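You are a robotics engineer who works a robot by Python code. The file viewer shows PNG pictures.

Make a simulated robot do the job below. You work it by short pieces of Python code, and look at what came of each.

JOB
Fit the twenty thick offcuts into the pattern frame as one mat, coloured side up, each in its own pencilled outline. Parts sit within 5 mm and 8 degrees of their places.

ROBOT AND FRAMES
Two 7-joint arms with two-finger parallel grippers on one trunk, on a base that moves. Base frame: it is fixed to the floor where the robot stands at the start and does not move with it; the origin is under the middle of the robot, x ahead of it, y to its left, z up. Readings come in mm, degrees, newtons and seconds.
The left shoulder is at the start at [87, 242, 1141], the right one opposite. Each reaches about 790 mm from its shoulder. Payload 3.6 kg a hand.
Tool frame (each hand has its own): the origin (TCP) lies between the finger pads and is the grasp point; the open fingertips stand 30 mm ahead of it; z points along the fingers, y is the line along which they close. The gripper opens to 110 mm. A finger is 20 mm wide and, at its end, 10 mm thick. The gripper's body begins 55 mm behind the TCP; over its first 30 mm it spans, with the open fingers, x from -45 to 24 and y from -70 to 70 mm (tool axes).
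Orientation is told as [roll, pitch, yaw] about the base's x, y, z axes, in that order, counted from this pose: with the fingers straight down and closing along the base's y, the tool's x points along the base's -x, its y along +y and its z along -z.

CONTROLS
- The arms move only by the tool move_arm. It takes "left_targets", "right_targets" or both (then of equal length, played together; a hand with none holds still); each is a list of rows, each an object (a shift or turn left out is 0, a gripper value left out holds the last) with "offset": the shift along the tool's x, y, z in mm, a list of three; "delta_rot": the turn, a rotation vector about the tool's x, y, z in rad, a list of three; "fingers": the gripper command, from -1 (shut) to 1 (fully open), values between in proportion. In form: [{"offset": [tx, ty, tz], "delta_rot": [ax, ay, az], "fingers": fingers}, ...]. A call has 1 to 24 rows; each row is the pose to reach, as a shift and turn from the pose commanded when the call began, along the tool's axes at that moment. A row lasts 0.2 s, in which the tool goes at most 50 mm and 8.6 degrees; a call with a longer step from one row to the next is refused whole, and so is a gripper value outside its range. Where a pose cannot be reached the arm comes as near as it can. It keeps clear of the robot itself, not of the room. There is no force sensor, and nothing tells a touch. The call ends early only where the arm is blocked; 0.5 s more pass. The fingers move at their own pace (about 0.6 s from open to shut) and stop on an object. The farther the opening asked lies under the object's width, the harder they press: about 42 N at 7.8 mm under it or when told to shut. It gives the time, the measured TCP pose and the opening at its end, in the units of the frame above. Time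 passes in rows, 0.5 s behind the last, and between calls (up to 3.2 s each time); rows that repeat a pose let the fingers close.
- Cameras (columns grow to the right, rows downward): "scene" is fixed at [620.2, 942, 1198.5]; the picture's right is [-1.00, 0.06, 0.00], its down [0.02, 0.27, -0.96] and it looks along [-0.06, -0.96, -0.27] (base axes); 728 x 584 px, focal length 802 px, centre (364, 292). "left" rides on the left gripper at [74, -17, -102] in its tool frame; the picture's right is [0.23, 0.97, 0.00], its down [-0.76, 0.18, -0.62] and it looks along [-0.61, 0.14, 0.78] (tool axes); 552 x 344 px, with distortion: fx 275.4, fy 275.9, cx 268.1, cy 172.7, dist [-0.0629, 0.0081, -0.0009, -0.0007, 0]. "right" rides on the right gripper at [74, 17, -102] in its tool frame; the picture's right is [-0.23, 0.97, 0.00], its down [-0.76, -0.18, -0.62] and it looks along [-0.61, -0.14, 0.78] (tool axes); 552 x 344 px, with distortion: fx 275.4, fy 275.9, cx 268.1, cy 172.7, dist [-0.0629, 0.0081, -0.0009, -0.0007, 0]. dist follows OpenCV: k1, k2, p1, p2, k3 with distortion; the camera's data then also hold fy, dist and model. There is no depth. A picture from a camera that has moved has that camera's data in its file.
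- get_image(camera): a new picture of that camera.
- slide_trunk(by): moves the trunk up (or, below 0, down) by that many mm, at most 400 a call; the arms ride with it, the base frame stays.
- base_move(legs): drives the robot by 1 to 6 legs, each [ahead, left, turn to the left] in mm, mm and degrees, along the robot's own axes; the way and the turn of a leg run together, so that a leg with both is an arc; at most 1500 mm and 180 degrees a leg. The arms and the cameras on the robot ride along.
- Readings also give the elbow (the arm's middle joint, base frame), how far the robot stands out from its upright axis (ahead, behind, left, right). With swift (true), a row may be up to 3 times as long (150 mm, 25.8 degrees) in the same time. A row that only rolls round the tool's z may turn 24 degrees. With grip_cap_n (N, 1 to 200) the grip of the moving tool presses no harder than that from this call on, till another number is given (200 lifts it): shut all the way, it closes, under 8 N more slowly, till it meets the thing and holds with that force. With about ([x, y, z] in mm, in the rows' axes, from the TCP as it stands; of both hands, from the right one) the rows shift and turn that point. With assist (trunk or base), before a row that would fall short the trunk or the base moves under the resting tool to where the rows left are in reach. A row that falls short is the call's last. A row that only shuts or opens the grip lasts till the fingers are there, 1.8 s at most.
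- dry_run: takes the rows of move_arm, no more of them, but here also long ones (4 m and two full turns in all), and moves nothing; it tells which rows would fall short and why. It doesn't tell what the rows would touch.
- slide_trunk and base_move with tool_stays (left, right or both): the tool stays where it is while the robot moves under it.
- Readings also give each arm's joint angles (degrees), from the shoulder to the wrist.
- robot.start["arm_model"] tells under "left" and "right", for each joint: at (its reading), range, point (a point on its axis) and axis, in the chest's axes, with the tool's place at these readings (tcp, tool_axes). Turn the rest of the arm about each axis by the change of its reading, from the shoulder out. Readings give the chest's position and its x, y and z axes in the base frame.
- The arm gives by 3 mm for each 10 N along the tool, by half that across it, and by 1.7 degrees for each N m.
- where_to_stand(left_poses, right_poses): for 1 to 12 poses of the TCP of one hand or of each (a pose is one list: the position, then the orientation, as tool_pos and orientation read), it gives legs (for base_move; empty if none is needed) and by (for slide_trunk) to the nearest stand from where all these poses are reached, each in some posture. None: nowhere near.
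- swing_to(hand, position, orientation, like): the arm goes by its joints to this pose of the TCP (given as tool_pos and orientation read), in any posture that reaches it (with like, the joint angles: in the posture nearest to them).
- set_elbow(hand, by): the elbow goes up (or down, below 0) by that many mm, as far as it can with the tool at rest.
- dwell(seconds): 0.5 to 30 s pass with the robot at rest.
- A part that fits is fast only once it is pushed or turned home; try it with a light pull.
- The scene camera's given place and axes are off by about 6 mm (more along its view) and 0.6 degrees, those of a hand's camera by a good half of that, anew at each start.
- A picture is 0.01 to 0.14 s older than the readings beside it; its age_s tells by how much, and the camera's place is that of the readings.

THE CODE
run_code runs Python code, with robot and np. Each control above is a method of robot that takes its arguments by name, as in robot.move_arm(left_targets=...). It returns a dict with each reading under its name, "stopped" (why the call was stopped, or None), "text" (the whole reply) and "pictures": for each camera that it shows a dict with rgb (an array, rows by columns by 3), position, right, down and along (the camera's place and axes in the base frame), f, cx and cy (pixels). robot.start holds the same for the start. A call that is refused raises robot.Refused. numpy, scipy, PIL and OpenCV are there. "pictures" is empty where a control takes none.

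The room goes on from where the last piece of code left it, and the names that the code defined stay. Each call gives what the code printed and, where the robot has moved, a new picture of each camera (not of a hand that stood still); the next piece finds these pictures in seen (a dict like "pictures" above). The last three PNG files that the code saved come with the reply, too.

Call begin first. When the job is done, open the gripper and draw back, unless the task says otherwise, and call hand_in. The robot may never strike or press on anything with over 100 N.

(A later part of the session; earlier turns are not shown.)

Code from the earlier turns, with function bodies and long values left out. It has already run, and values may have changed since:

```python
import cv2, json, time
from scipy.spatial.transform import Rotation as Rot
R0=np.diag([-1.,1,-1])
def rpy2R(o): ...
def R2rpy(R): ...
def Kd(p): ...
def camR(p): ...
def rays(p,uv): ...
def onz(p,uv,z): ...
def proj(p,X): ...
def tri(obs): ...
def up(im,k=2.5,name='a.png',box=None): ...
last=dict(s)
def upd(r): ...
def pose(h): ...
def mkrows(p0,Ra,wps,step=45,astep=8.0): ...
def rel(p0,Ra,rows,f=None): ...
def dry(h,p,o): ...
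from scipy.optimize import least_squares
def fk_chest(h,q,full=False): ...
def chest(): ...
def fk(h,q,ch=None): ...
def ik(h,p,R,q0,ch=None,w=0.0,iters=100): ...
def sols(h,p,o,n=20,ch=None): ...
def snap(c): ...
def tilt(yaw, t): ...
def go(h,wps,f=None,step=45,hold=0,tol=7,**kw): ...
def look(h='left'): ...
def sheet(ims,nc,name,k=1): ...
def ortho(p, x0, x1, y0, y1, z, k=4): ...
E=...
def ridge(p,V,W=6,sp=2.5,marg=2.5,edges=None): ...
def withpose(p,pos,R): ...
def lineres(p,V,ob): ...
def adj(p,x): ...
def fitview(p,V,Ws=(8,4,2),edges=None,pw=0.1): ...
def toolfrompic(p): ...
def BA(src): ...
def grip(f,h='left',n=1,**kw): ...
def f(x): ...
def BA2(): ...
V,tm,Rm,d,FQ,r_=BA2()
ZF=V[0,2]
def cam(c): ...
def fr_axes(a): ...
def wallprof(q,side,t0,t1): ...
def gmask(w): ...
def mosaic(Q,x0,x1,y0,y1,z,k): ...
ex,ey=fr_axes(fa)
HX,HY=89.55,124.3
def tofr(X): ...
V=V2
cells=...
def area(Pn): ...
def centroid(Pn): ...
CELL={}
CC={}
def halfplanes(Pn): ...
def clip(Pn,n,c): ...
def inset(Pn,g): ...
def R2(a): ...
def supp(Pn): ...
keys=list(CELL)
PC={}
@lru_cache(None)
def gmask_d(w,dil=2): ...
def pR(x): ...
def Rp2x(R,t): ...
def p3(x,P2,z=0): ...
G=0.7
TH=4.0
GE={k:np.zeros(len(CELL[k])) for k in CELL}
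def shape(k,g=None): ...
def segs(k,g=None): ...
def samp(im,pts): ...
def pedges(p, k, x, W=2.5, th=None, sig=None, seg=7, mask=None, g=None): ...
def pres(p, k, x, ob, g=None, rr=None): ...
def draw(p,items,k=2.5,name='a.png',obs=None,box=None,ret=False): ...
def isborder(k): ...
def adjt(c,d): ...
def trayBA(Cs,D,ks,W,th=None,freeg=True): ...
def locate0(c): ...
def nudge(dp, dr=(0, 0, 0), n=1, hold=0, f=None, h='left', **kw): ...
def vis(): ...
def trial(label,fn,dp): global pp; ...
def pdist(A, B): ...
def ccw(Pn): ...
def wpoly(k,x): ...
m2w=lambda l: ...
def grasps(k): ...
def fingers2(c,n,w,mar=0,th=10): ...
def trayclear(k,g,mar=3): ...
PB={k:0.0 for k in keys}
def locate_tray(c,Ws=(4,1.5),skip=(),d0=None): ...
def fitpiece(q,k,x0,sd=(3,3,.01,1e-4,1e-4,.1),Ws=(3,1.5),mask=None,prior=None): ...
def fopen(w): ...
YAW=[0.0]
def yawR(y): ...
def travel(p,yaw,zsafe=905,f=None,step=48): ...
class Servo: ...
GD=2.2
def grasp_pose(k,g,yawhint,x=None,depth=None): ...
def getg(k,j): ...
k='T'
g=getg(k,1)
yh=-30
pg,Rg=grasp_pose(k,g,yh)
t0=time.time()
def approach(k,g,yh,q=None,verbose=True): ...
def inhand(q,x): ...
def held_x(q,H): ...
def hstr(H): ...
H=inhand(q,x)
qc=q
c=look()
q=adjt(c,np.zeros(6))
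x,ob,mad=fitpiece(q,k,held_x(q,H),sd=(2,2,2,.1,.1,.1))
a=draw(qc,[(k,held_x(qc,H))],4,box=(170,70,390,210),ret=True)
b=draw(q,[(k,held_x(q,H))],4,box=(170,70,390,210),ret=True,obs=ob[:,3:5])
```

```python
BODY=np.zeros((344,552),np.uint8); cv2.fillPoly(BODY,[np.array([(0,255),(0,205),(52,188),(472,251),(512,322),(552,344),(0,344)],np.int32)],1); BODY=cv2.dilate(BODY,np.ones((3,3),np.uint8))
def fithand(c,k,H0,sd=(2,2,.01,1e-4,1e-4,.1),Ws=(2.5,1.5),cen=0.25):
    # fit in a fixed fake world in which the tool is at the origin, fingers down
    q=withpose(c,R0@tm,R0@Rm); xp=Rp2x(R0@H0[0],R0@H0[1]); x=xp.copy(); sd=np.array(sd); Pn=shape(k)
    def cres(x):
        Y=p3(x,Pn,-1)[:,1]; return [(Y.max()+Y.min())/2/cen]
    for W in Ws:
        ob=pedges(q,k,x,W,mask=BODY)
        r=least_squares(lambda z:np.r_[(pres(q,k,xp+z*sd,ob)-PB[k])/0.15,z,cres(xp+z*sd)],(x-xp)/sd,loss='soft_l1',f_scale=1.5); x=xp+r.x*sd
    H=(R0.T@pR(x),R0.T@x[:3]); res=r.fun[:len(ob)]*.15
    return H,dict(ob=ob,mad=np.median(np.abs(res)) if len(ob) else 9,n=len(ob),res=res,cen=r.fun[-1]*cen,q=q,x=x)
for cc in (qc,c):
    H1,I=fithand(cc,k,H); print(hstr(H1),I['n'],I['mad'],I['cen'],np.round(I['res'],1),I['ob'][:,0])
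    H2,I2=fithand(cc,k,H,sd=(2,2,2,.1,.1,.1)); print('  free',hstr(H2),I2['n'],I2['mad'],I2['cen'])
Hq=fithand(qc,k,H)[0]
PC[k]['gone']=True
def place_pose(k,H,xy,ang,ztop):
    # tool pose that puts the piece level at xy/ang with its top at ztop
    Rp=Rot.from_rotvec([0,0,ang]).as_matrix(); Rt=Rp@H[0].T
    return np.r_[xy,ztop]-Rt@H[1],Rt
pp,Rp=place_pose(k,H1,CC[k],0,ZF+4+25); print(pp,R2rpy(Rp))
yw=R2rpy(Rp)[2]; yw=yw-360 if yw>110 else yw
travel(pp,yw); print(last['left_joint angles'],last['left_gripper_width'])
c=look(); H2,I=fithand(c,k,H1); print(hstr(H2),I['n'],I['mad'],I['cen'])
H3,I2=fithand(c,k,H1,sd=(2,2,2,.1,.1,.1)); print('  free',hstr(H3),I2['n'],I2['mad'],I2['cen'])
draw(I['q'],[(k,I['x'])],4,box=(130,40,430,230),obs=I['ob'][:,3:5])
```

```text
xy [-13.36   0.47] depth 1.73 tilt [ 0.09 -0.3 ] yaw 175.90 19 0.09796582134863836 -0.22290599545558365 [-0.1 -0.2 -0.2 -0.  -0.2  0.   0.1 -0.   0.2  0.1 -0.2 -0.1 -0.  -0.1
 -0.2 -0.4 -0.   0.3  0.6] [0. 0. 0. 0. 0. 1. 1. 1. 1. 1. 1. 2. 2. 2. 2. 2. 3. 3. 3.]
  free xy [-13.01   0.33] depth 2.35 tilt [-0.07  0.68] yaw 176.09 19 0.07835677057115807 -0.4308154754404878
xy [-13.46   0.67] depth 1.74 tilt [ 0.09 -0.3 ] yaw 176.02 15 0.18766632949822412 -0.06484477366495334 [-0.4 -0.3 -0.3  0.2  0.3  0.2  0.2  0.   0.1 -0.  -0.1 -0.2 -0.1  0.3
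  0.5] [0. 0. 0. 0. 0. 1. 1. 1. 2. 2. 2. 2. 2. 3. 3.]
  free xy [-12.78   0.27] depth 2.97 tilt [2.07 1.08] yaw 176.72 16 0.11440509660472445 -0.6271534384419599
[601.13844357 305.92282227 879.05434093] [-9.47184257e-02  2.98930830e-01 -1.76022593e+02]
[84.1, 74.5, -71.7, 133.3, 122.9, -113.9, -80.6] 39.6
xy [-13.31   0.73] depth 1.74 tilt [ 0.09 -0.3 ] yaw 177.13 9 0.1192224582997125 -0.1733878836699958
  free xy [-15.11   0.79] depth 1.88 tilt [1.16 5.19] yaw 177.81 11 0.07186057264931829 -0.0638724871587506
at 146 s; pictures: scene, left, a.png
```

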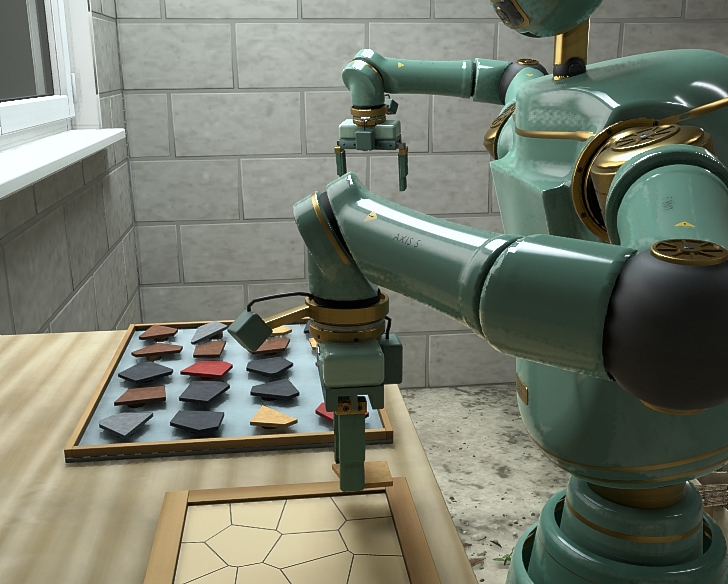

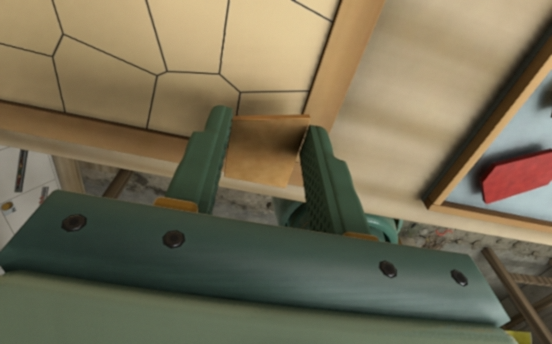

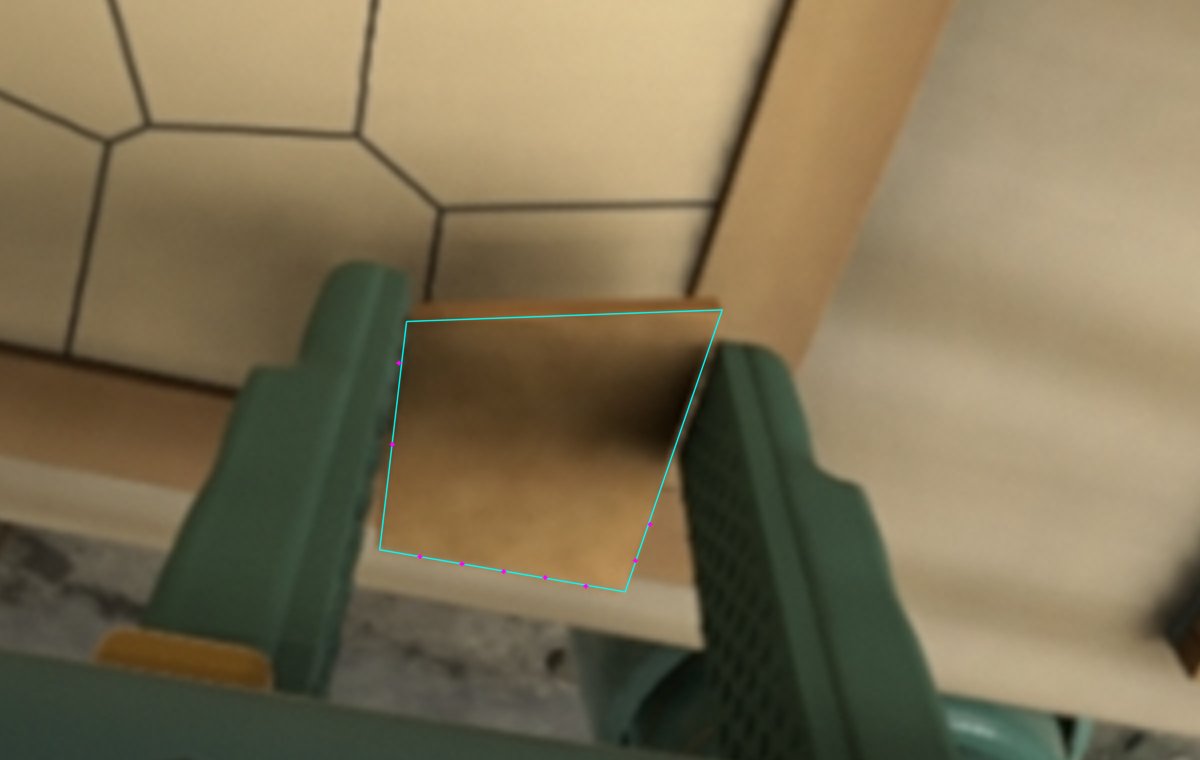

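```python
from scipy.optimize import minimize
PL={}   # placed pieces: key -> pose x
ZT=ZF+4.0
def free_edges():
    cov=set()
    for k in PL:
        l=cells[k]
        for a,b in zip(l,l[1:]+l[:1]): cov.add(frozenset((a,b)))
    return {i for i,(a,b) in enumerate(E) if frozenset((a,b)) not in cov}
def clearance(k,xy,ang,detail=False):
    Pn=shape(k)@R2(ang).T+xy; F=tofr(np.c_[Pn,np.full(len(Pn),ZF)])
    d={'far':HX-F[:,0].max(),'near':HX+F[:,0].min(),'left':HY-F[:,1].max(),'right':HY+F[:,1].min()}
    for o,x in PL.items():
        if o!=k and np.linalg.norm(x[:2]-xy)<90: d[o]=pdist(Pn,wpoly(o,x))
    return {a:round(float(b),2) for a,b in d.items() if b<4} if detail else np.array(list(d.values()))
def entry(k,want=1.7,wd=0.004):
    f=lambda z:np.sum(np.clip(want-clearance(k,CC[k]+z[:2],z[2]/25),0,None)**3)+wd*(z@z)
    z=minimize(f,np.zeros(3),method='Nelder-Mead',options=dict(xatol=.02,fatol=1e-5,initial_simplex=np.r_[np.zeros((1,3)),np.eye(3)*.7])).x
    return CC[k]+z[:2],z[2]/25
def heldmask(c,k,H):
    q=withpose(c,tm,Rm); Pn=shape(k); X=np.r_[np.c_[Pn,np.zeros(len(Pn))],np.c_[Pn,np.full(len(Pn),-TH)]]@H[0].T+H[1]
    m=gmask(c['w']); cv2.fillConvexPoly(m,cv2.convexHull(np.round(proj(q,X)).astype(np.int32)),1); return cv2.dilate(m,np.ones((5,5),np.uint8))
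def locate_frame(c,k=None,H=None,Ws=(5,2),d0=None):
    m=gmask_d(round(c['w'])) if H is None else heldmask(c,k,H); m2=cv2.dilate(m,np.ones((5,5),np.uint8)); d=np.zeros(6) if d0 is None else d0; fe=free_edges()
    for W in Ws:
        q=adjt(c,d); ob=ridge(q,V,W,edges=fe); ob=ob[m2[np.round(ob[:,2]).astype(int),np.round(ob[:,1]).astype(int)]==0]
        r=least_squares(lambda d:np.r_[lineres(adjt(c,d),V,ob)/0.12,d/np.array([.8,.8,.7,.4,.4,.4])],d,loss='soft_l1',f_scale=1.2); d=r.x
    q=adjt(c,d); q['d']=d; q['n']=len(ob); q['sd']=np.sqrt(np.diag(np.linalg.inv(r.jac.T@r.jac)))[:3]; q['mad']=np.median(np.abs(r.fun[:-6]))*0.12; q['ob']=ob[:,1:]
    return q
def status(q,k,H):
    x=held_x(q,H); tipz=(q['vp']+q['vR']@[0,0,30])[2]
    return 'dxy %s ang %.2f bottom-top %.2f tip-top %.2f tilt %s clr %s | n %d mad %.2f sd %s'%(np.round(x[:2]-CC[k],2),np.degrees(x[5]),x[2]-TH-ZT,tipz-ZT,np.round(np.degrees(x[3:5]),1),clearance(k,x[:2],x[5],True),q['n'],q['mad'],np.round(q['sd'],2))
xh=Rp2x(R0@Hq[0],R0@Hq[1]); xh[5]=np.radians(176.3); xh[1]=0.65; H=(R0.T@pR(xh),R0.T@xh[:3])
exy,ea=entry(k); print(exy-CC[k],np.degrees(ea),clearance(k,exy,ea,True))
sv=Servo(); q=locate_frame(c,k,H); sv.obs(q); print(status(q,k,H))
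pe,Re=place_pose(k,H,exy,ea,ZT+TH+4)
sv.to(pe,Re); sv=Servo(); q=locate_frame(look(),k,H); sv.obs(q); print(status(q,k,H))
pe,Re=place_pose(k,H,exy,ea,ZT+TH+1.5)
for i in range(2):
    sv.to(pe,Re); q=locate_frame(look(),k,H); sv.obs(q); print(status(q,k,H))
draw(q,[(k,held_x(q,H))],4,box=(130,20,430,230),obs=q['ob'])
```

```text
[1.16478949 1.31779501] 0.0005581063108917676 {'near': 1.64, 'right': 1.65}
dxy [-1.31  1.42] ang 0.25 bottom-top 25.64 tip-top 27.94 tilt [0.3 0.2] clr {'near': -0.91, 'right': 1.8} | n 118 mad 0.03 sd [0.11 0.06 0.14]
dxy [2.6  0.25] ang -0.23 bottom-top 2.57 tip-top 4.94 tilt [-0.2 -0.2] clr {'near': 2.93, 'right': 0.39} | n 105 mad 0.02 sd [0.07 0.04 0.18]
dxy [0.17 1.21] ang 0.27 bottom-top 1.88 tip-top 4.15 tilt [0.3 0.3] clr {'near': 0.55, 'right': 1.49} | n 104 mad 0.03 sd [0.07 0.04 0.17]
dxy [1.55 2.07] ang -0.24 bottom-top 1.31 tip-top 3.66 tilt [-0.2 -0.1] clr {'near': 1.99, 'right': 2.26} | n 104 mad 0.03 sd [0.07 0.04 0.18]
at 149 s; pictures: scene, left, a.png
```

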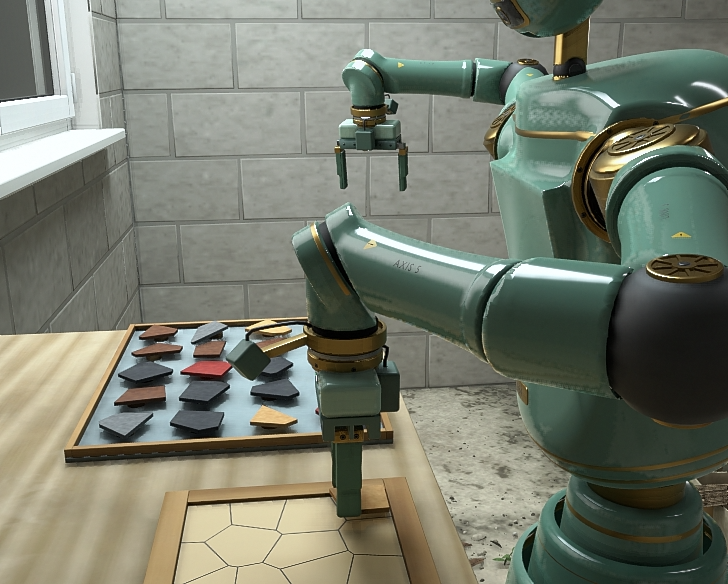

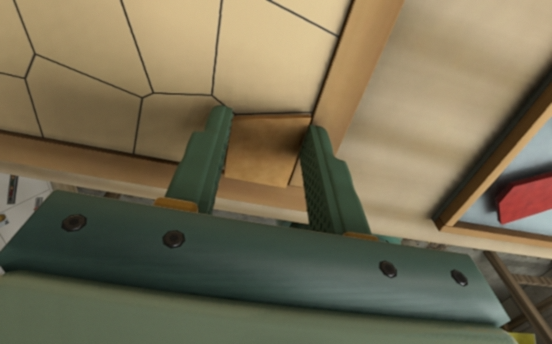

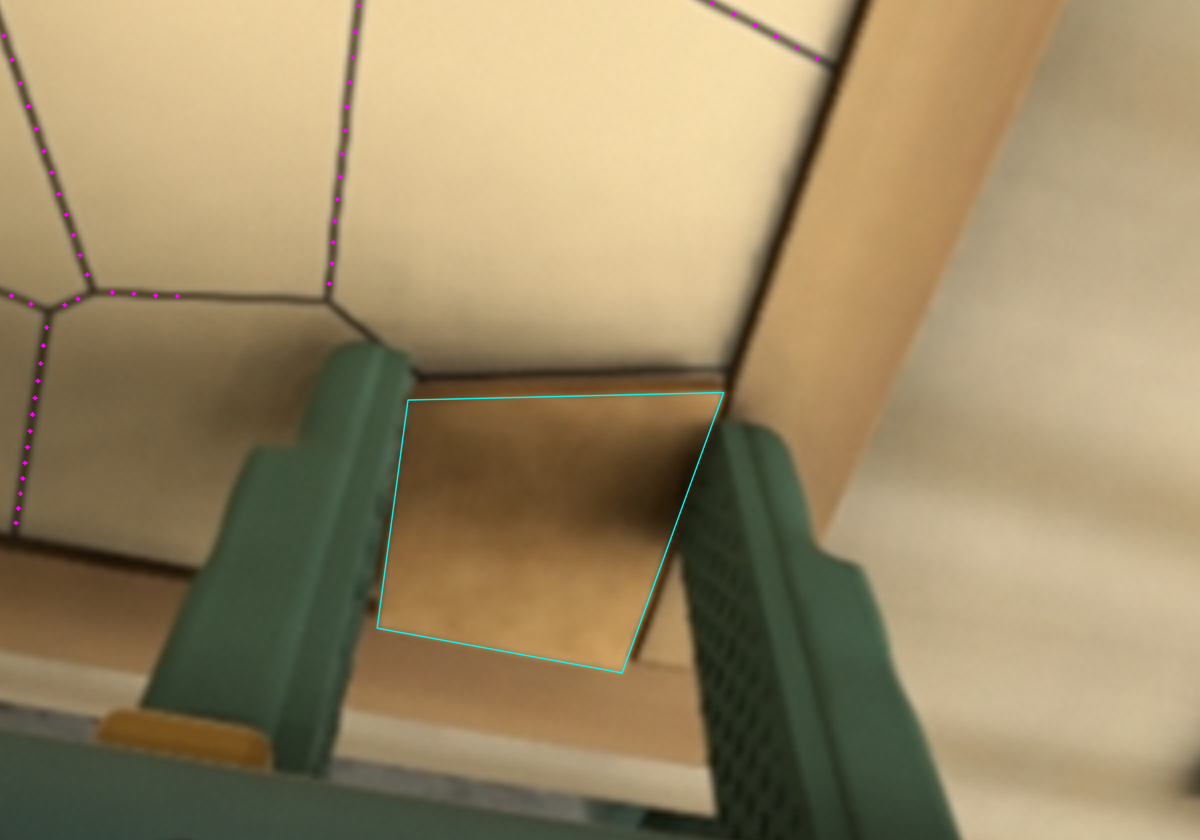

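```python
def tool_for(sv,H,xy,ztip=None,zbot=None,R=None):
    # TCP position that, with orientation R (default: as it is), puts the piece centre over xy
    R=sv.R if R is None else R; off=R@H[1]
    z=ztip-(R@[0,0,30])[2] if ztip is not None else zbot+TH-off[2]
    return np.r_[xy-off[:2],z]
sv.to(tool_for(sv,H,exy,ztip=ZT+0.7)); q=locate_frame(look(),k,H); sv.obs(q); print(status(q,k,H))
H2,I=fithand(q,k,H); print(hstr(H2),I['n'],I['mad'])
fin=CC[k]+(ex+ey)[:2]*0.2
sv.to(tool_for(sv,H,fin,ztip=ZT+0.7)); q=locate_frame(look(),k,H); sv.obs(q); print(status(q,k,H))
draw(q,[(k,held_x(q,H))],4,box=(130,20,430,230),obs=q['ob'])
```

```text
dxy [1.51 1.05] ang -0.25 bottom-top -1.85 tip-top 0.51 tilt [-0.1 -0.1] clr {'near': 1.89, 'right': 1.24} | n 104 mad 0.02 sd [0.06 0.04 0.16]
xy [-13.33   0.69] depth 1.74 tilt [ 0.09 -0.3 ] yaw 176.30 14 0.12503158295690492
dxy [ 0.05 -0.07] ang -0.27 bottom-top -1.59 tip-top 0.78 tilt [-0.2 -0.2] clr {'near': 0.36, 'right': 0.2} | n 101 mad 0.02 sd [0.07 0.04 0.16]
at 150 s; pictures: scene, a.png
```

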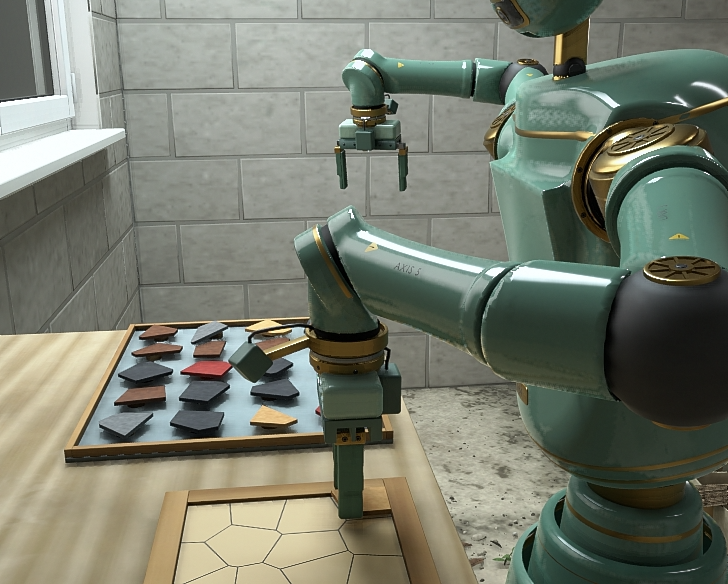

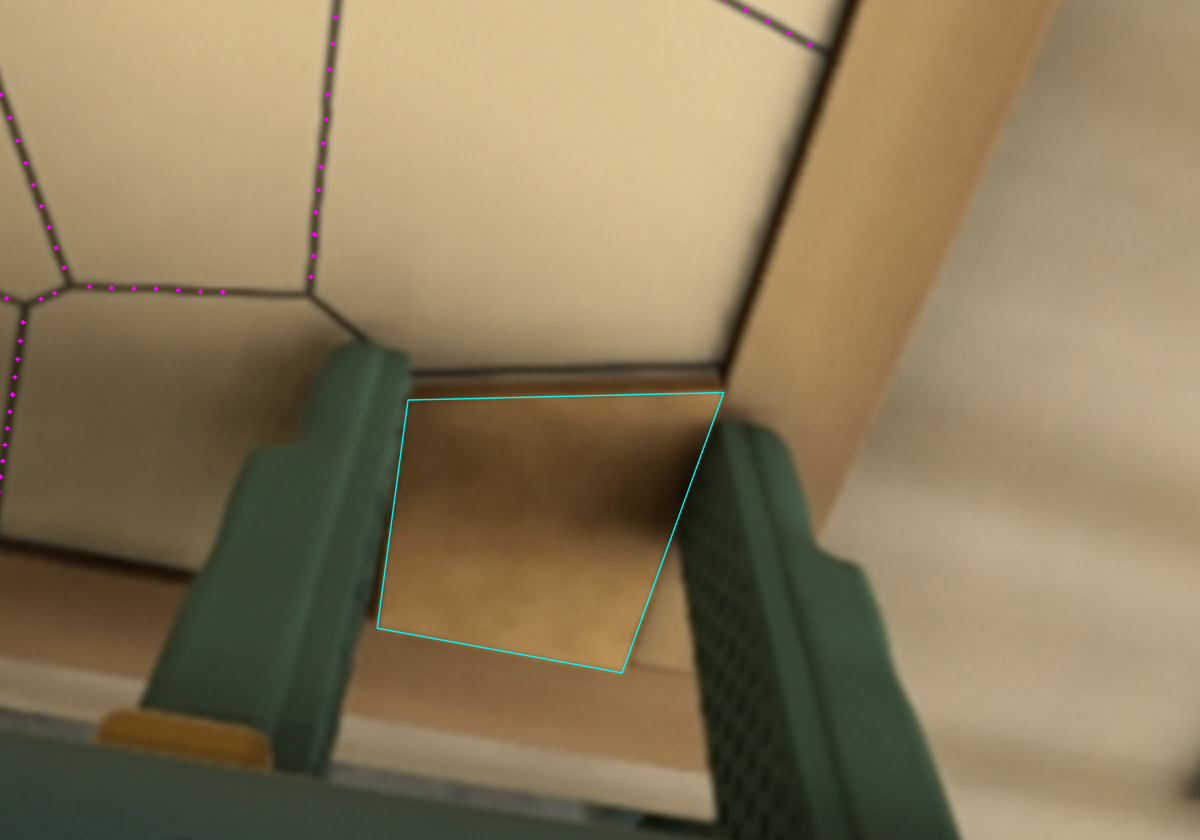

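```python
w0=last['left_gripper_width']
grip(fopen(w0+5),n=2); c1=look(); print(last['left_gripper_width'])
nudge((0,0,25),n=4,hold=1); grip(1); 
q=locate_frame(look())
x0=np.r_[CC[k],ZT,0,0,0]
x,ob,mad=fitpiece(q,k,x0,mask=None); print(x[:2]-CC[k],np.degrees(x[5]),len(ob),mad,ob[:,0],clearance(k,x[:2],x[5],True))
PL[k]=x
q1=locate_frame(c1)
sheet([draw(q1,[],4,box=(170,70,390,210),ret=True),draw(q,[],4,box=(170,50,390,190),ret=True),draw(q1,[(k,x)],4,box=(170,70,390,210),ret=True),draw(q,[(k,x)],4,box=(170,50,390,190),obs=ob[:,3:5],ret=True)],2,'a.png')
```

```text
44.8
[0.4861312  0.05802454] -0.23333402983017457 17 0.016662345360060487 [0. 0. 0. 0. 0. 1. 1. 1. 2. 2. 2. 2. 3. 3. 3. 3. 3.] {'near': 0.81, 'right': 0.32}
at 153 s; pictures: scene, left, a.png
```

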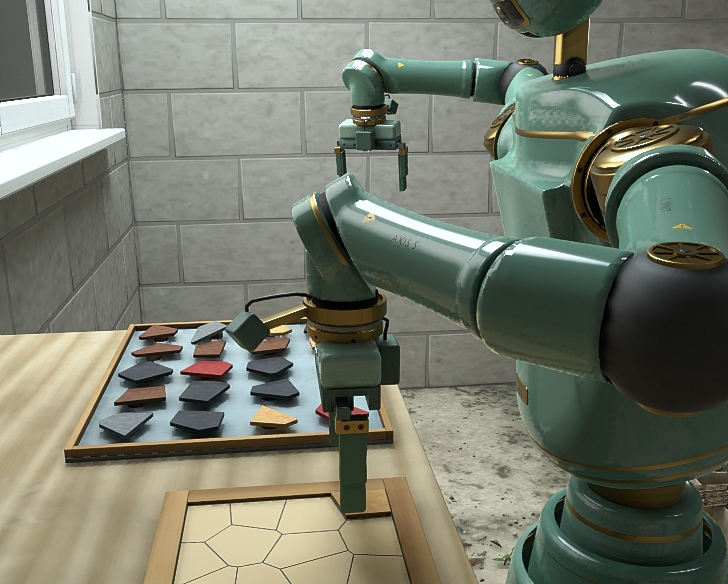

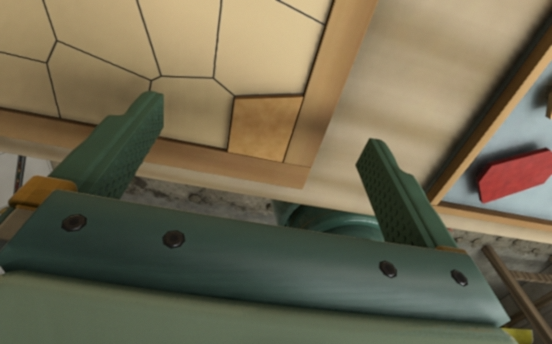

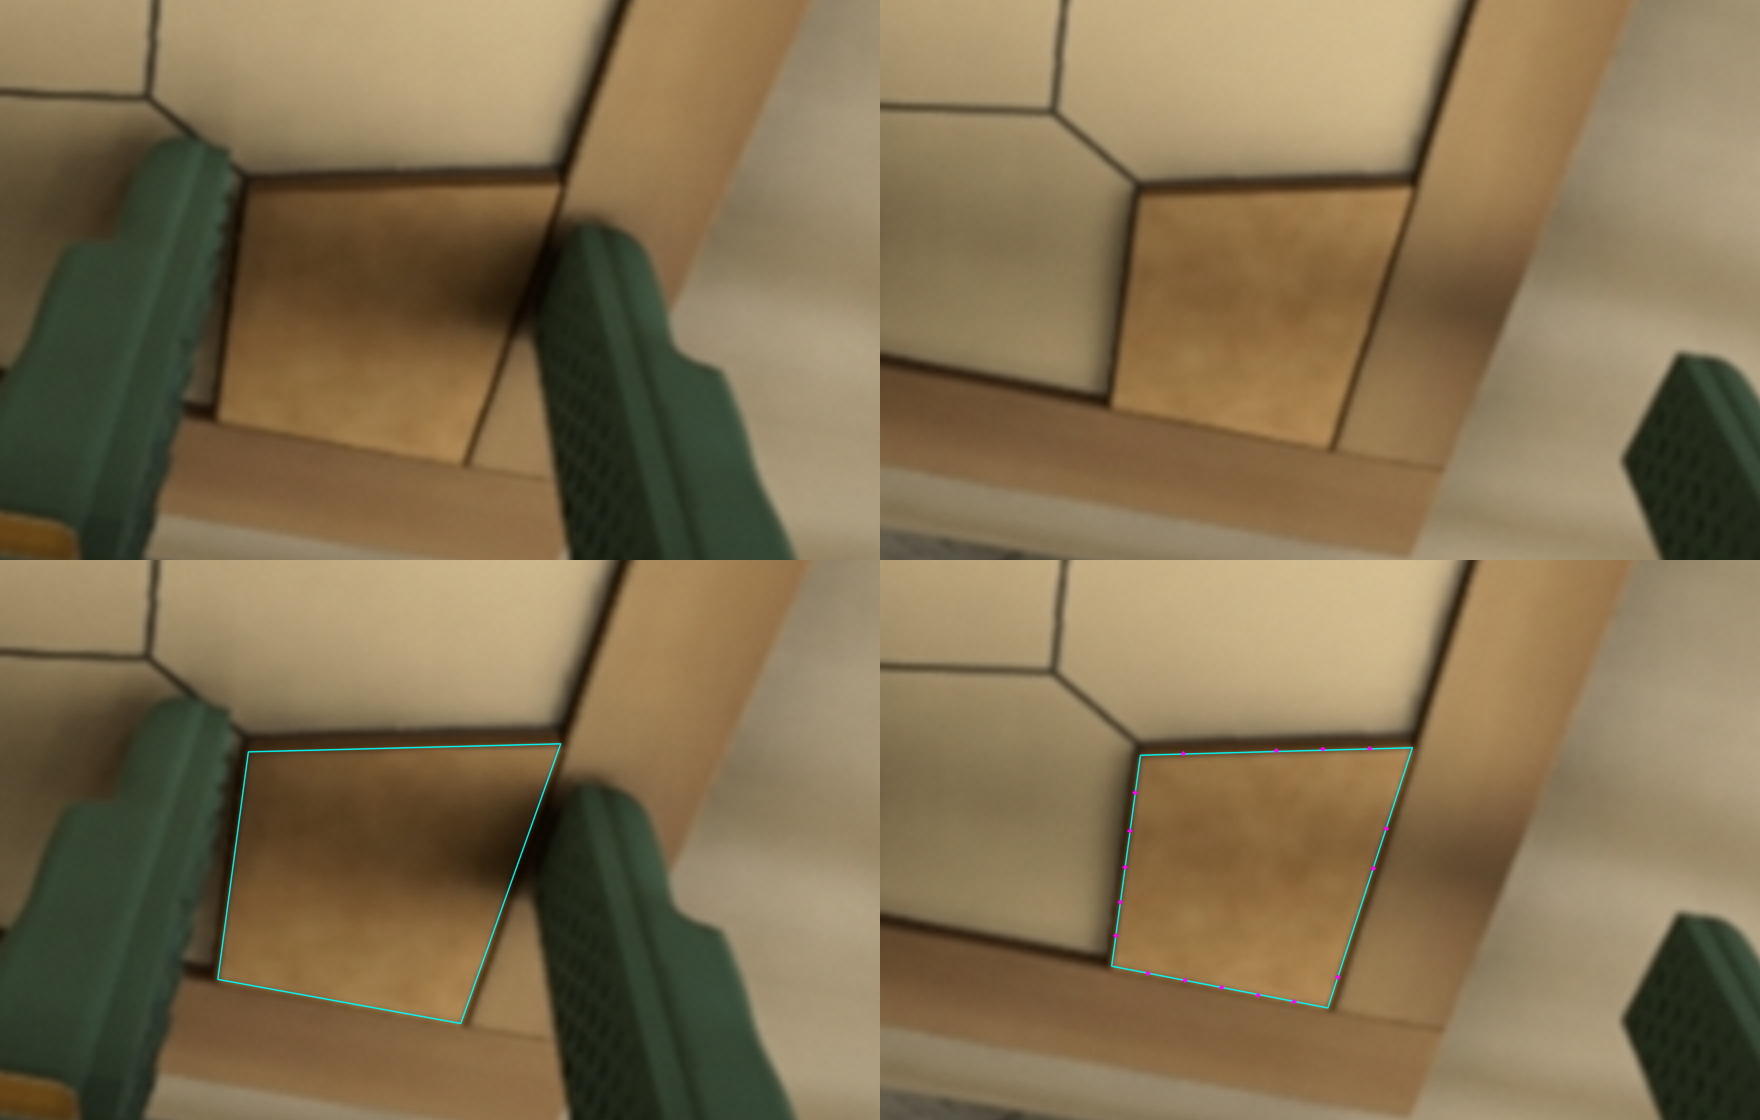

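```python
plan={'P':3,'A':3,'E':2,'Q':3,'R':1,'S':0,'O':3,'J':0,'D':3,'C':0,'B':3,'F':3,'K':4,'L':3,'G':4,'H':4,'I':1,'N':4,'M':0}
def yaws(k,j,lo=-205,hp=65,hq=100):
    g=getg(k,j); ya=np.degrees(np.arctan2(g['n'][1],g['n'][0]))-90; yp=ya+np.degrees(PC[k]['x'][5]); out=[]
    for fl in(0,180):
        a=(yp+fl-lo)%360+lo; b=(ya+fl-lo)%360+lo
        out.append((max(a-hp,b-hq,0)*10+abs(a+30)+abs(b+10)*0.8,round(a),round(b)))
    return sorted(out)
def chest_at(bx,by,hd):
    Rz=Rot.from_euler('z',hd,degrees=True).as_matrix()
    return np.array([bx,by,0])+Rz@[89.5,0,1087.5],Rz@Rot.from_euler('y',-14.5,degrees=True).as_matrix()
print(chest(),chest_at(210,0,0))
T_=[]
for k,j in plan.items():
    y=yaws(k,j); print(k,j,[(a,b) for _,a,b in y])
    T_+=[(k+'p',np.r_[PC[k]['x'][:2],848],y[0][1]),(k+'q',np.r_[CC[k],857],y[0][2])]
q0=np.array([110,50,-100,100,125,-105,40.])
for st in [(210,0,0),(210,-60,-10),(225,-80,-15),(230,-100,-10),(230,-60,-20),(240,-120,-10),(210,-120,-15)]:
    ch=chest_at(*st); bad=[]
    for n,p,y in T_:
        q,e=ik('left',p,yawR(0),q0,ch,iters=40)
        if e>1 or q[3]<22 or q[3]>138: bad.append('%s(%d,%d)'%(n,e,q[3]))
    print(st,bad)
```

```text
(array([ 2.9730e+02, -9.0000e-01,  1.0946e+03]), array([[ 9.702e-01,  1.500e-03,  2.422e-01],
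       [-1.400e-03,  1.000e+00, -4.000e-04],
       [-2.422e-01,  1.000e-04,  9.702e-01]])) (array([ 299.5,    0. , 1087.5]), array([[ 0.96814764,  0.        , -0.25038   ],
       [ 0.        ,  1.        ,  0.        ],
       [ 0.25038   ,  0.        ,  0.96814764]]))
P 3 [(-94, 99), (86, -81)]
A 3 [(-97, 3), (83, -177)]
E 2 [(-2, -177), (-182, 3)]
Q 3 [(-101, -20), (79, -200)]
R 1 [(-20, -187), (-200, -7)]
S 0 [(-17, 93), (-197, -87)]
O 3 [(37, -98), (-143, 82)]
J 0 [(29, 82), (-151, -98)]
D 3 [(-104, 34), (76, -146)]
C 0 [(-102, 91), (78, -89)]
B 3 [(-41, -200), (139, -20)]
F 3 [(14, -68), (-166, 112)]
K 4 [(-178, 3), (2, -177)]
L 3 [(-132, 13), (48, -167)]
G 4 [(-19, -30), (-199, 150)]
H 4 [(-53, 91), (127, -89)]
I 1 [(-35, 71), (145, -109)]
N 4 [(-147, 22), (33, -158)]
M 0 [(-89, 80), (91, -100)]
(210, 0, 0) ['Ap(88,55)', 'Ep(56,25)', 'Op(25,21)', 'Cp(207,21)', 'Fp(121,22)', 'Hp(159,29)', 'Mp(249,3)']
(210, -60, -10) ['Cp(46,20)', 'Lp(0,140)']
(225, -80, -15) ['Lp(39,143)']
(230, -100, -10) ['Lp(20,143)']
(230, -60, -20) ['Lp(69,143)']
(240, -120, -10) ['Lp(37,143)']
(210, -120, -15) ['Lp(20,143)']
at 153 s; pictures: none, as the robot has not moved
```

```python
def chest_at(bx,by,hd):
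    Rz=Rot.from_euler('z',hd,degrees=True).as_matrix()
    return np.array([bx,by,0])+Rz@[88,0,1090],Rz@Rot.from_euler('y',14.3,degrees=True).as_matrix()
for st in [(210,0,0),(210,-60,-10),(210,-80,-12),(215,-90,-10),(225,-80,-15),(210,-110,-8),(210,-120,-15)]:
    ch=chest_at(*st); bad=[]
    for n,p,y in T_:
        q,e=ik('left',p,yawR(0),q0,ch,iters=40)
        if e>1 or q[3]<32 or q[3]>130: bad.append('%s(%d,%d)'%(n,e,q[3]))
    print(st,bad)
```

```text
(210, 0, 0) ['Ap(86,55)', 'Ep(56,25)', 'Sq(0,133)', 'Op(25,9)', 'Cp(214,20)', 'Fp(128,20)', 'Hp(105,39)', 'Mp(185,23)']
(210, -60, -10) ['Sq(0,131)', 'Cp(40,5)', 'Lp(0,140)']
(210, -80, -12) ['Cp(16,4)', 'Lp(0,143)']
(215, -90, -10) ['Cp(15,6)', 'Lp(0,142)']
(225, -80, -15) ['Sq(0,131)', 'Jp(0,133)', 'Dp(0,132)', 'Lp(37,143)']
(210, -110, -8) ['Cp(18,5)', 'Lp(0,140)']
(210, -120, -15) ['Jp(0,136)', 'Lp(20,143)']
at 153 s; pictures: none, as the robot has not moved
```

```python
travel([680,330,950],-60)
r=upd(robot.base_move(legs=[[0,-80,0],[0,0,-12]])); print(r['text'])
YAW[0]=R2rpy(pose('left')[1])[2]
travel([690,400,900],-40); q=locate_frame(look()); print(q['d'],q['n'],q['mad'])
```

```text
time_s: 159.1
left_tool_pos: [737.6, 146.3, 950.2]
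left_orientation: [0.1, -0.2, -71.5]
left_gripper_width: 109.8
left_joint angles: [105.9, 67.4, -83.0, 113.6, 135.3, -120.6, 28.0]
left_elbow: [562.5, 374.4, 1100.7]
right_tool_pos: [387.6, -753.5, 996.9]
right_orientation: [0.1, 9.8, 58.2]
right_gripper_width: 109.9
right_joint angles: [66.8, 112.3, -49.0, 102.4, -124.7, 117.3, 65.2]
right_elbow: [136.6, -619.2, 1162.3]
trunk travel left (down, up): [-208.0, 555.0]
robot x, y, heading: [207.4, -83.8, -11.9]
stands out: [537.0, 309.0, 586.0, 691.0]
chest position: [294.4, -98.9, 1094.6]
chest axes: [[0.9497, -0.1983, -0.2423], [0.2045, 0.9789, 0.0006], [0.237, -0.0501, 0.9702]]
[ 0.01894315 -0.8419896   0.20289885  0.23847105  0.01535844  0.11820525] 244 0.023601993761847684
at 161 s; pictures: scene, right, left
```

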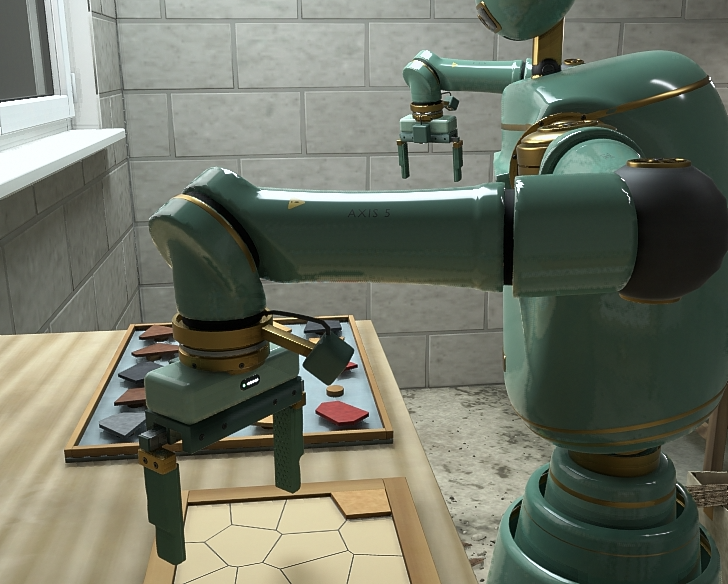

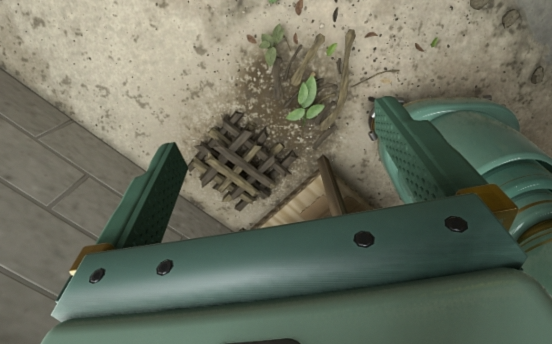

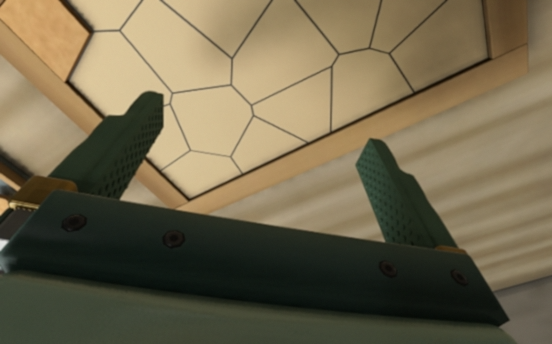

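```python
_shape0=lambda k,g=None: inset(CELL[k],(G if g is None else g)+GE[k])
SH={k:_shape0(k) for k in keys}; HP={k:halfplanes(CELL[k]) for k in keys}
def shape(k,g=None): return SH[k] if g is None else _shape0(k,g)
def pres(p,k,x,ob,g=None,rr=None):
    if len(ob)==0: return np.zeros(0)
    R=pR(x); r=(rays(p,ob[:,3:5]) if rr is None else rr)@R; o=(p['position']-x[:3])@R
    X=o[:2]+r[:,:2]*(-o[2]/r[:,2])[:,None]; n,c=HP[k]; j=ob[:,0].astype(int)
    return (X*n[j]).sum(1)-c[j]+(G if g is None else g)+GE[k][j]
def camrays(c,uv): return rays(withpose(c,np.zeros(3),np.eye(3)),uv)
def locate_tray(c,Ws=(4,1.5),skip=(),d0=None):
    d=np.array([0,0,0,-0.5,0,0.]) if d0 is None else d0.copy(); dm=np.array([0,0,0,-0.6,-0.3,0.])
    for W in Ws:
        q=adjt(c,d); O=[(k,pedges(q,k,PC[k]['x'],W)) for k in PC if not PC[k].get('gone') and k not in skip and not PC[k].get('unsure')]; O=[(k,ob,camrays(c,ob[:,3:5])) for k,ob in O if len(ob)]
        def f(d):
            q=adjt(c,d); Rq=camR(q)
            return np.concatenate([(pres(q,k,PC[k]['x'],ob,rr=rc@Rq.T)-PB[k])/0.2 for k,ob,rc in O]+[(d-dm)/np.array([.8,.8,.7,.4,.4,.4])])
        r=least_squares(f,d,loss='soft_l1',f_scale=1.2); d=r.x
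    q=adjt(c,d); q['d']=d; q['n']=sum(len(o[1]) for o in O); q['ks']=''.join(o[0] for o in O); q['sd']=np.sqrt(np.diag(np.linalg.inv(r.jac.T@r.jac)))[:3]; q['mad']=np.median(np.abs(r.fun[:-6]))*0.2 if q['n'] else 0
    return q
PC['M']['unsure']=True
def rerr(Ra,Rb): return Rot.from_matrix(Ra@Rb.T).as_rotvec(degrees=True)
def tipof(p,R): return p+R@[0,0,30]
def approach(k,g,yh,verbose=True,depth=None,loc=None):
    loc=loc or locate_tray
    nudge((0,0,0),n=2); q=loc(look())
    x,ob,mad=fitpiece(q,k,PC[k]['x'])
    assert len(ob)>=8 and mad<0.25,(len(ob),mad)
    if np.linalg.norm(x[:2]-PC[k]['x'][:2])>0.5: print('piece moved',x-PC[k]['x'])
    PC[k]['x']=x; pg,Rg=grasp_pose(k,g,yh,depth=depth); up_=-Rg[:,2]; tg=tipof(pg,Rg)
    sv=Servo(); sv.obs(q); sv.to(pg+up_*7,Rg if np.abs(rerr(Rg,q['vR'])).max()>0.3 else None,step=8)
    q=loc(look()); sv=Servo(); sv.obs(q)
    e=Rg.T@(tipof(q['vp'],q['vR'])-tg)
    if verbose: print(' +7',np.round(e,2),np.round(rerr(Rg,q['vR']),2),np.round(q['sd'],2),q['ks'])
    assert abs(e[1])<3.5 and abs(e[0])<4 and e[2]<-3.5
    sv.to(tg+up_*4-sv.R@[0,0,30],Rg if np.abs(rerr(Rg,q['vR'])).max()>0.45 else None); q=loc(look()); sv.obs(q)
    for i in range(5):
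        sv.to(tg-sv.R@[0,0,30],step=4)
        q=loc(look()); sv.obs(q); e=Rg.T@(tipof(q['vp'],q['vR'])-tg); em=Rg.T@(tipof(sv.m,q['vR'])-tg)
        if verbose: print(' at',np.round(e,2),np.round(q['d'],1),np.round(q['sd'],2),q['ks'],'%.2f'%q['mad'])
        if abs(e[2])<0.55 and abs(e[1])<0.8 and abs(e[0])<1.5 and abs(em[2])<0.25: break
    return sv,q
def physH(k,g,H):
    # flush edge parallel to the pads, centred between them
    x=Rp2x(R0@H[0],R0@H[1]); n=(pR(x)@np.r_[g['n'],0]); a=np.arctan2(n[1],n[0]); da=(np.pi/2-a+np.pi/2)%np.pi-np.pi/2; x[5]+=da
    Y=p3(x,shape(k),-1)[:,1]; x[1]-=(Y.max()+Y.min())/2-CEN
    return (R0.T@pR(x),R0.T@x[:3])
CEN=-0.1; ST={}
def pick(k,j,yh,force=10,depth=None):
    g=getg(k,j); pg,Rg=grasp_pose(k,g,yh,depth=depth); y=R2rpy(Rg)[2]; y=yh+(y-yh+180)%360-180
    travel(pg+[0,0,25],y,f=fopen(g['w']+9))
    sv,q=approach(k,g,yh,depth=depth)
    return close_lift(k,g,q,force)
def close_lift(k,g,q,force=10):
    grip(-1,grip_cap_n=force); w=last['left_gripper_width']; c=look()
    q2=locate_tray(c,skip=(k,),d0=q['d']); H0=physH(k,g,inhand(q2,PC[k]['x']))
    print(' closed w %.1f (model %.1f)'%(w,g['w']),hstr(H0),np.round(q2['sd'],2),q2['ks'])
    assert abs(w-g['w'])<2
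    H,I=fithand(c,k,H0,sd=(1,.3,.15,1e-4,1e-4,.006)); print(' fit',hstr(H),I['n'],'%.2f'%I['mad'])
    nudge((0,0,30),n=4,hold=1); c2=look(); H2,I2=fithand(c2,k,H,sd=(1,.3,.01,1e-4,1e-4,.006)); print(' lifted w %.1f'%last['left_gripper_width'],hstr(H2),I2['n'],'%.2f'%I2['mad'])
    PC[k]['gone']=True
    ST.update(k=k,g=g,H=(Rot.from_matrix([H[0],H2[0]]).mean().as_matrix(),(H[1]+H2[1])/2),pre=q,c1=c,c2=c2)
    ST['ims']=[draw(I['q'],[(k,I['x'])],3,box=(170,60,390,210),ret=True,obs=I['ob'][:,3:5]),draw(I2['q'],[(k,I2['x'])],3,box=(170,60,390,210),ret=True,obs=I2['ob'][:,3:5])]
t0=time.time(); pick('P',3,-94); print(time.time()-t0); sheet(ST['ims'],2,'a.png')
```

```text
+7 [ 0.69  1.62 -7.37] [-0.28 -0.    0.25] [0.11 0.09 0.09] BPRDL
 at [-0.81 -0.68 -0.03] [ 0.9 -1.4  0.4 -0.8  0.   0.2] [0.1  0.08 0.08] BPRDL 0.10
 closed w 56.0 (model 56.2) xy [-4.24 -1.89] depth 1.58 tilt [-0.19 -0.23] yaw -99.22 [0.11 0.1  0.08] BRDL
 fit xy [-4.9  -1.63] depth 1.68 tilt [-0.19 -0.23] yaw -99.04 18 0.07
 lifted w 56.0 xy [-4.87 -1.61] depth 1.68 tilt [-0.19 -0.23] yaw -99.19 14 0.12
23.653836965560913
at 168 s; pictures: scene, left, a.png
```

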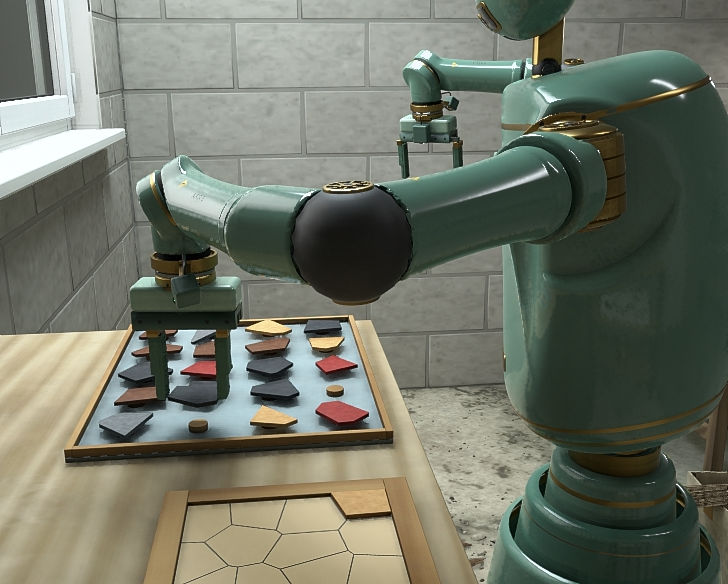

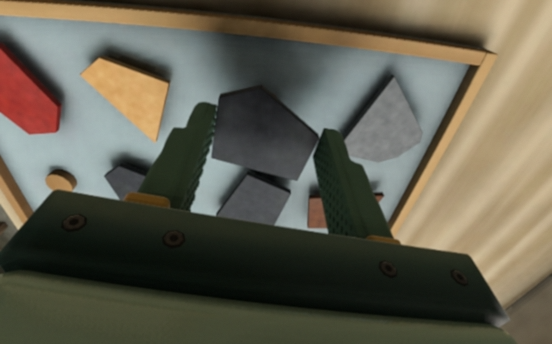

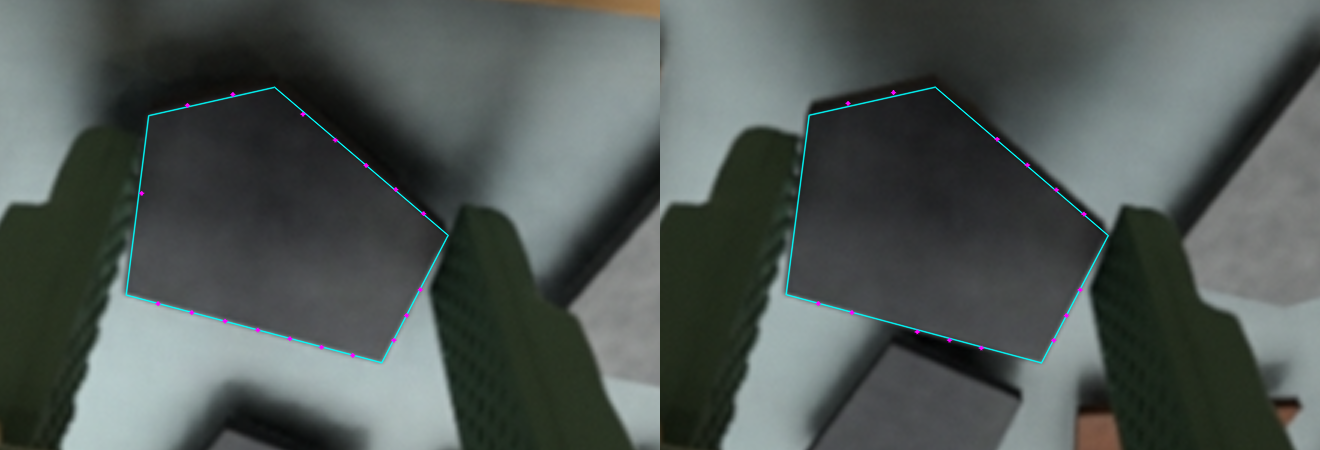

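```python
def final_target(k,bias=(0,0)):
    def f(z):
        cl=clearance(k,CC[k]+z[:2],z[2]/25); want=np.r_[[0.25]*4,[0.8]*(len(cl)-4)]
        return 20*np.sum(np.clip(want-cl,0,None)**2)+np.sum((z[:2]-bias)**2)+z[2]**2
    z=minimize(f,np.zeros(3),method='Nelder-Mead',options=dict(xatol=.02,fatol=1e-5,initial_simplex=np.r_[np.zeros((1,3)),np.eye(3)*.5])).x
    return CC[k]+z[:2],z[2]/25
def hover(yh):
    k,H=ST['k'],ST['H']; exy,ea=entry(k); ST['entry']=(exy,ea); print(' entry',np.round(exy-CC[k],2),'%.2f'%np.degrees(ea),clearance(k,exy,ea,True))
    pp,Rp=place_pose(k,H,exy,ea,ZT+TH+20); y=R2rpy(Rp)[2]; y=yh+(y-yh+180)%360-180
    travel(pp,y); nudge((0,0,0),n=2); c=look()
    assert abs(c['w']-ST['g']['w'])<2,c['w']
    H2,I=fithand(c,k,H,sd=(1,.3,.01,1e-4,1e-4,.006)); print(' hand',hstr(H2),I['n'],'%.2f'%I['mad'],'dx %.2f'%(H2[1][0]-H[1][0]))
    ST['ims'].append(draw(I['q'],[(k,I['x'])],3,box=(170,60,390,210),ret=True,obs=I['ob'][:,3:5]))
    assert I['n']<5 or (abs(H2[1][0]-H[1][0])<0.7 and I['mad']<0.35)
    q=locate_frame(c,k,H); sv=Servo(); sv.obs(q)
    pe,Re=place_pose(k,H,exy,ea,ZT+TH+5); sv.to(pe,Re if np.abs(rerr(Re,q['vR'])).max()>0.3 else None,step=8)
    q=locate_frame(look(),k,H); sv=Servo(); sv.obs(q); print(' ',status(q,k,H))
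    for i in range(5):
        Rn=Re if np.abs(rerr(Re,q['vR'])).max()>0.42 else None
        sv.to(tool_for(sv,H,exy,zbot=ZT+(2.4 if i==0 else 1.5),R=Rn),Rn); q=locate_frame(look(),k,H); sv.obs(q); print(' ',status(q,k,H))
        if i>=1 and np.linalg.norm((sv.m-tool_for(sv,H,exy,zbot=ZT+1.5))[:2])<0.3 and np.abs(rerr(Re,q['vR'])).max()<0.55: break
    ST.update(sv=sv,q=q)
def fingers_free(k,H,q):
    x=held_x(q,H); n=q['vR'][:2,1]; F=fingers2(tipof(q['vp'],q['vR'])[:2],n/np.linalg.norm(n),ST['g']['w'],4)
    for f in F:
        ff=tofr(np.c_[f,np.full(4,ZF)])
        if np.abs(ff[:,0]).max()>HX-2 or np.abs(ff[:,1]).max()>HY-2: return False
        if any(pdist(f,wpoly(o,xx))<2 for o,xx in PL.items() if o!=k): return False
    return True
def sink(bias=(0,0)):
    k,H,sv,q=ST['k'],ST['H'],ST['sv'],ST['q']; exy,ea=ST['entry']
    zt=ZT+0.7
    if fingers_free(k,H,q): zt=ZF+0.8+TH-(30-H[1][2])
    sv.to(tool_for(sv,H,exy,ztip=zt),step=10); c=look(); q=locate_frame(c,k,H); sv.obs(q); print(' in',status(q,k,H))
    x=held_x(q,H); ST['q']=q; ST['zt']=zt
    if tipof(q['vp'],q['vR'])[2]>zt+1.0 or np.abs(x[3:5]).max()>0.02: raise RuntimeError('did not go in')
    fxy,fa_=final_target(k,bias)
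    for i in range(3):
        d=tool_for(sv,H,fxy,ztip=zt)-sv.m
        if np.linalg.norm(d[:2])<0.3 and abs(d[2])<0.4: break
        sv.to(tool_for(sv,H,fxy,ztip=zt)); q=locate_frame(look(),k,H); sv.obs(q); print(' sl',status(q,k,H))
    ST['q']=q; ST['ims'].append(draw(q,[(k,held_x(q,H))],3,box=(170,60,390,210),ret=True))
def release():
    k,H,q=ST['k'],ST['H'],ST['q']; x0=held_x(q,H); x0[2:5]=[ZT,0,0]
    grip(fopen(last['left_gripper_width']+5),n=2); ST['c3']=look()
    nudge((0,0,6),n=2); nudge((0,0,19),n=2,hold=1,f=1); c=look()
    q=locate_frame(c); x,ob,mad=fitpiece(q,k,x0,sd=(1,1,.01,1e-4,1e-4,.03),Ws=(2.5,1.5)); PL[k]=x; ST['q']=q
    print(' placed',k,np.round(x[:2]-CC[k],2),'ang %.2f'%np.degrees(x[5]),len(ob),'%.2f'%mad,clearance(k,x[:2],x[5],True),'vs held',np.round(x[:2]-x0[:2],2))
    ST['ims']+=[draw(q,[],3,box=(170,30,390,180),ret=True),draw(q,list(PL.items()),3,box=(170,30,390,180),ret=True,obs=ob[:,3:5])]
    sheet(ST['ims'],3,'a.png')
hover(99); sink(); release()
```

```text
entry [ 1.31 -1.16] -0.00 {'near': 1.64, 'left': 1.64}
Traceback (most recent call last):
  File "code51", line 52, in <module>
    hover(99); sink(); release()
    ~~~~~^^^^
  File "code51", line 11, in hover
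    travel(pp,y); nudge((0,0,0),n=2); c=look()
    ~~~~~~^^^^^^
  File "code40", line 33, in travel
    if 'every row' not in t: raise RuntimeError(t)
                             ^^^^^^^^^^^^^^^^^^^^^
RuntimeError: left hand would fall short: row 14, 15, 16 (row 14: joint 6, 7 at its end (1 is at the shoulder); short by 4.0 mm and 27.0 degrees; another posture of the arm reaches the last pose; with assist the robot looks for a place from which the rows are in reach)
at 168 s; pictures: scene
```

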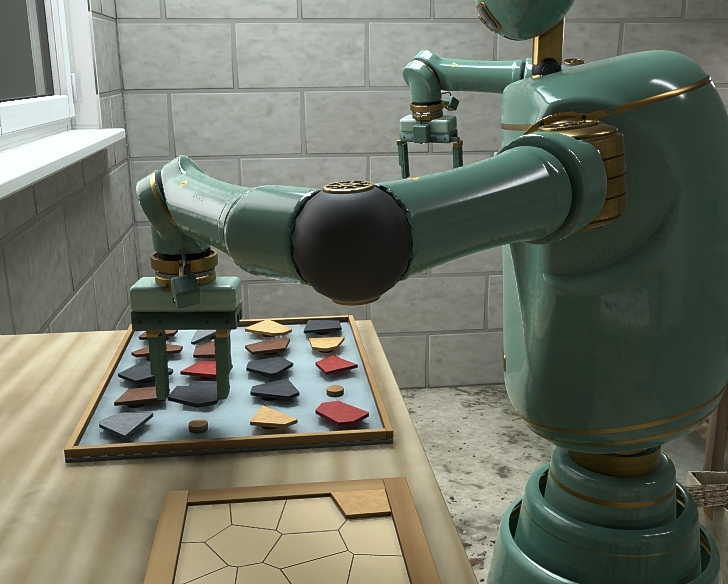

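```python
print(last['left_joint angles'],YAW,pose('left')[0])
pp,Rp=place_pose('P',ST['H'],CC['P'],0,ZT+24); print(pp,R2rpy(Rp))
q=np.array(last['left_joint angles']); p0=pose('left')[0]
for t in np.linspace(0,1,9):
    q,e=ik('left',np.r_[(p0+(pp-p0)*t)[:2],905],yawR(YAW[0]+(99-YAW[0])*t),q); print(np.round(q),round(e,1))
p0,Ra=pose('left')
for y in (0,60,99):
    wps=[(np.r_[(p0+(pp-p0)*t)[:2],905],yawR(YAW[0]+(y-YAW[0])*t)) for t in np.linspace(0,1,12)]
    print(y,robot.dry_run(left_targets=rel(p0,Ra,wps))['text'])
```

```text
[96.9, 58.5, -85.1, 106.6, 121.4, -110.1, 1.9] [np.float64(-93.5724598138845)] [765.3 107.5 878.5]
[580.9376118  506.98918325 878.06274356] [ 0.1890575   0.23319851 99.1173187 ]
[ 101.   59.  -85.  107.  126. -113.    3.] 0.0
[ 103.   69.  -87.  113.  126. -111.   22.] 0.0
[ 104.   79.  -90.  117.  126. -111.   40.] 0.0
[ 106.   88.  -91.  119.  126. -111.   57.] 0.0
[ 106.   97.  -91.  119.  126. -111.   72.] 0.0
[ 105.  105.  -90.  117.  126. -111.   86.] 0.0
[ 104.  111.  -89.  113.  126. -111.  100.] 0.0
[ 102.  116.  -88.  107.  126. -109.  113.] 0.0
[  99.  119.  -87.   99.  126. -107.  125.] 0.0
0 every row is in reach
60 every row is in reach
99 left hand would fall short: row 12 (row 12: joint 6, 7 at its end (1 is at the shoulder); short by 5.0 mm and 27.0 degrees; another posture of the arm reaches the last pose; with assist the robot looks for a place from which the rows are in reach)
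at 168 s; pictures: scene
```

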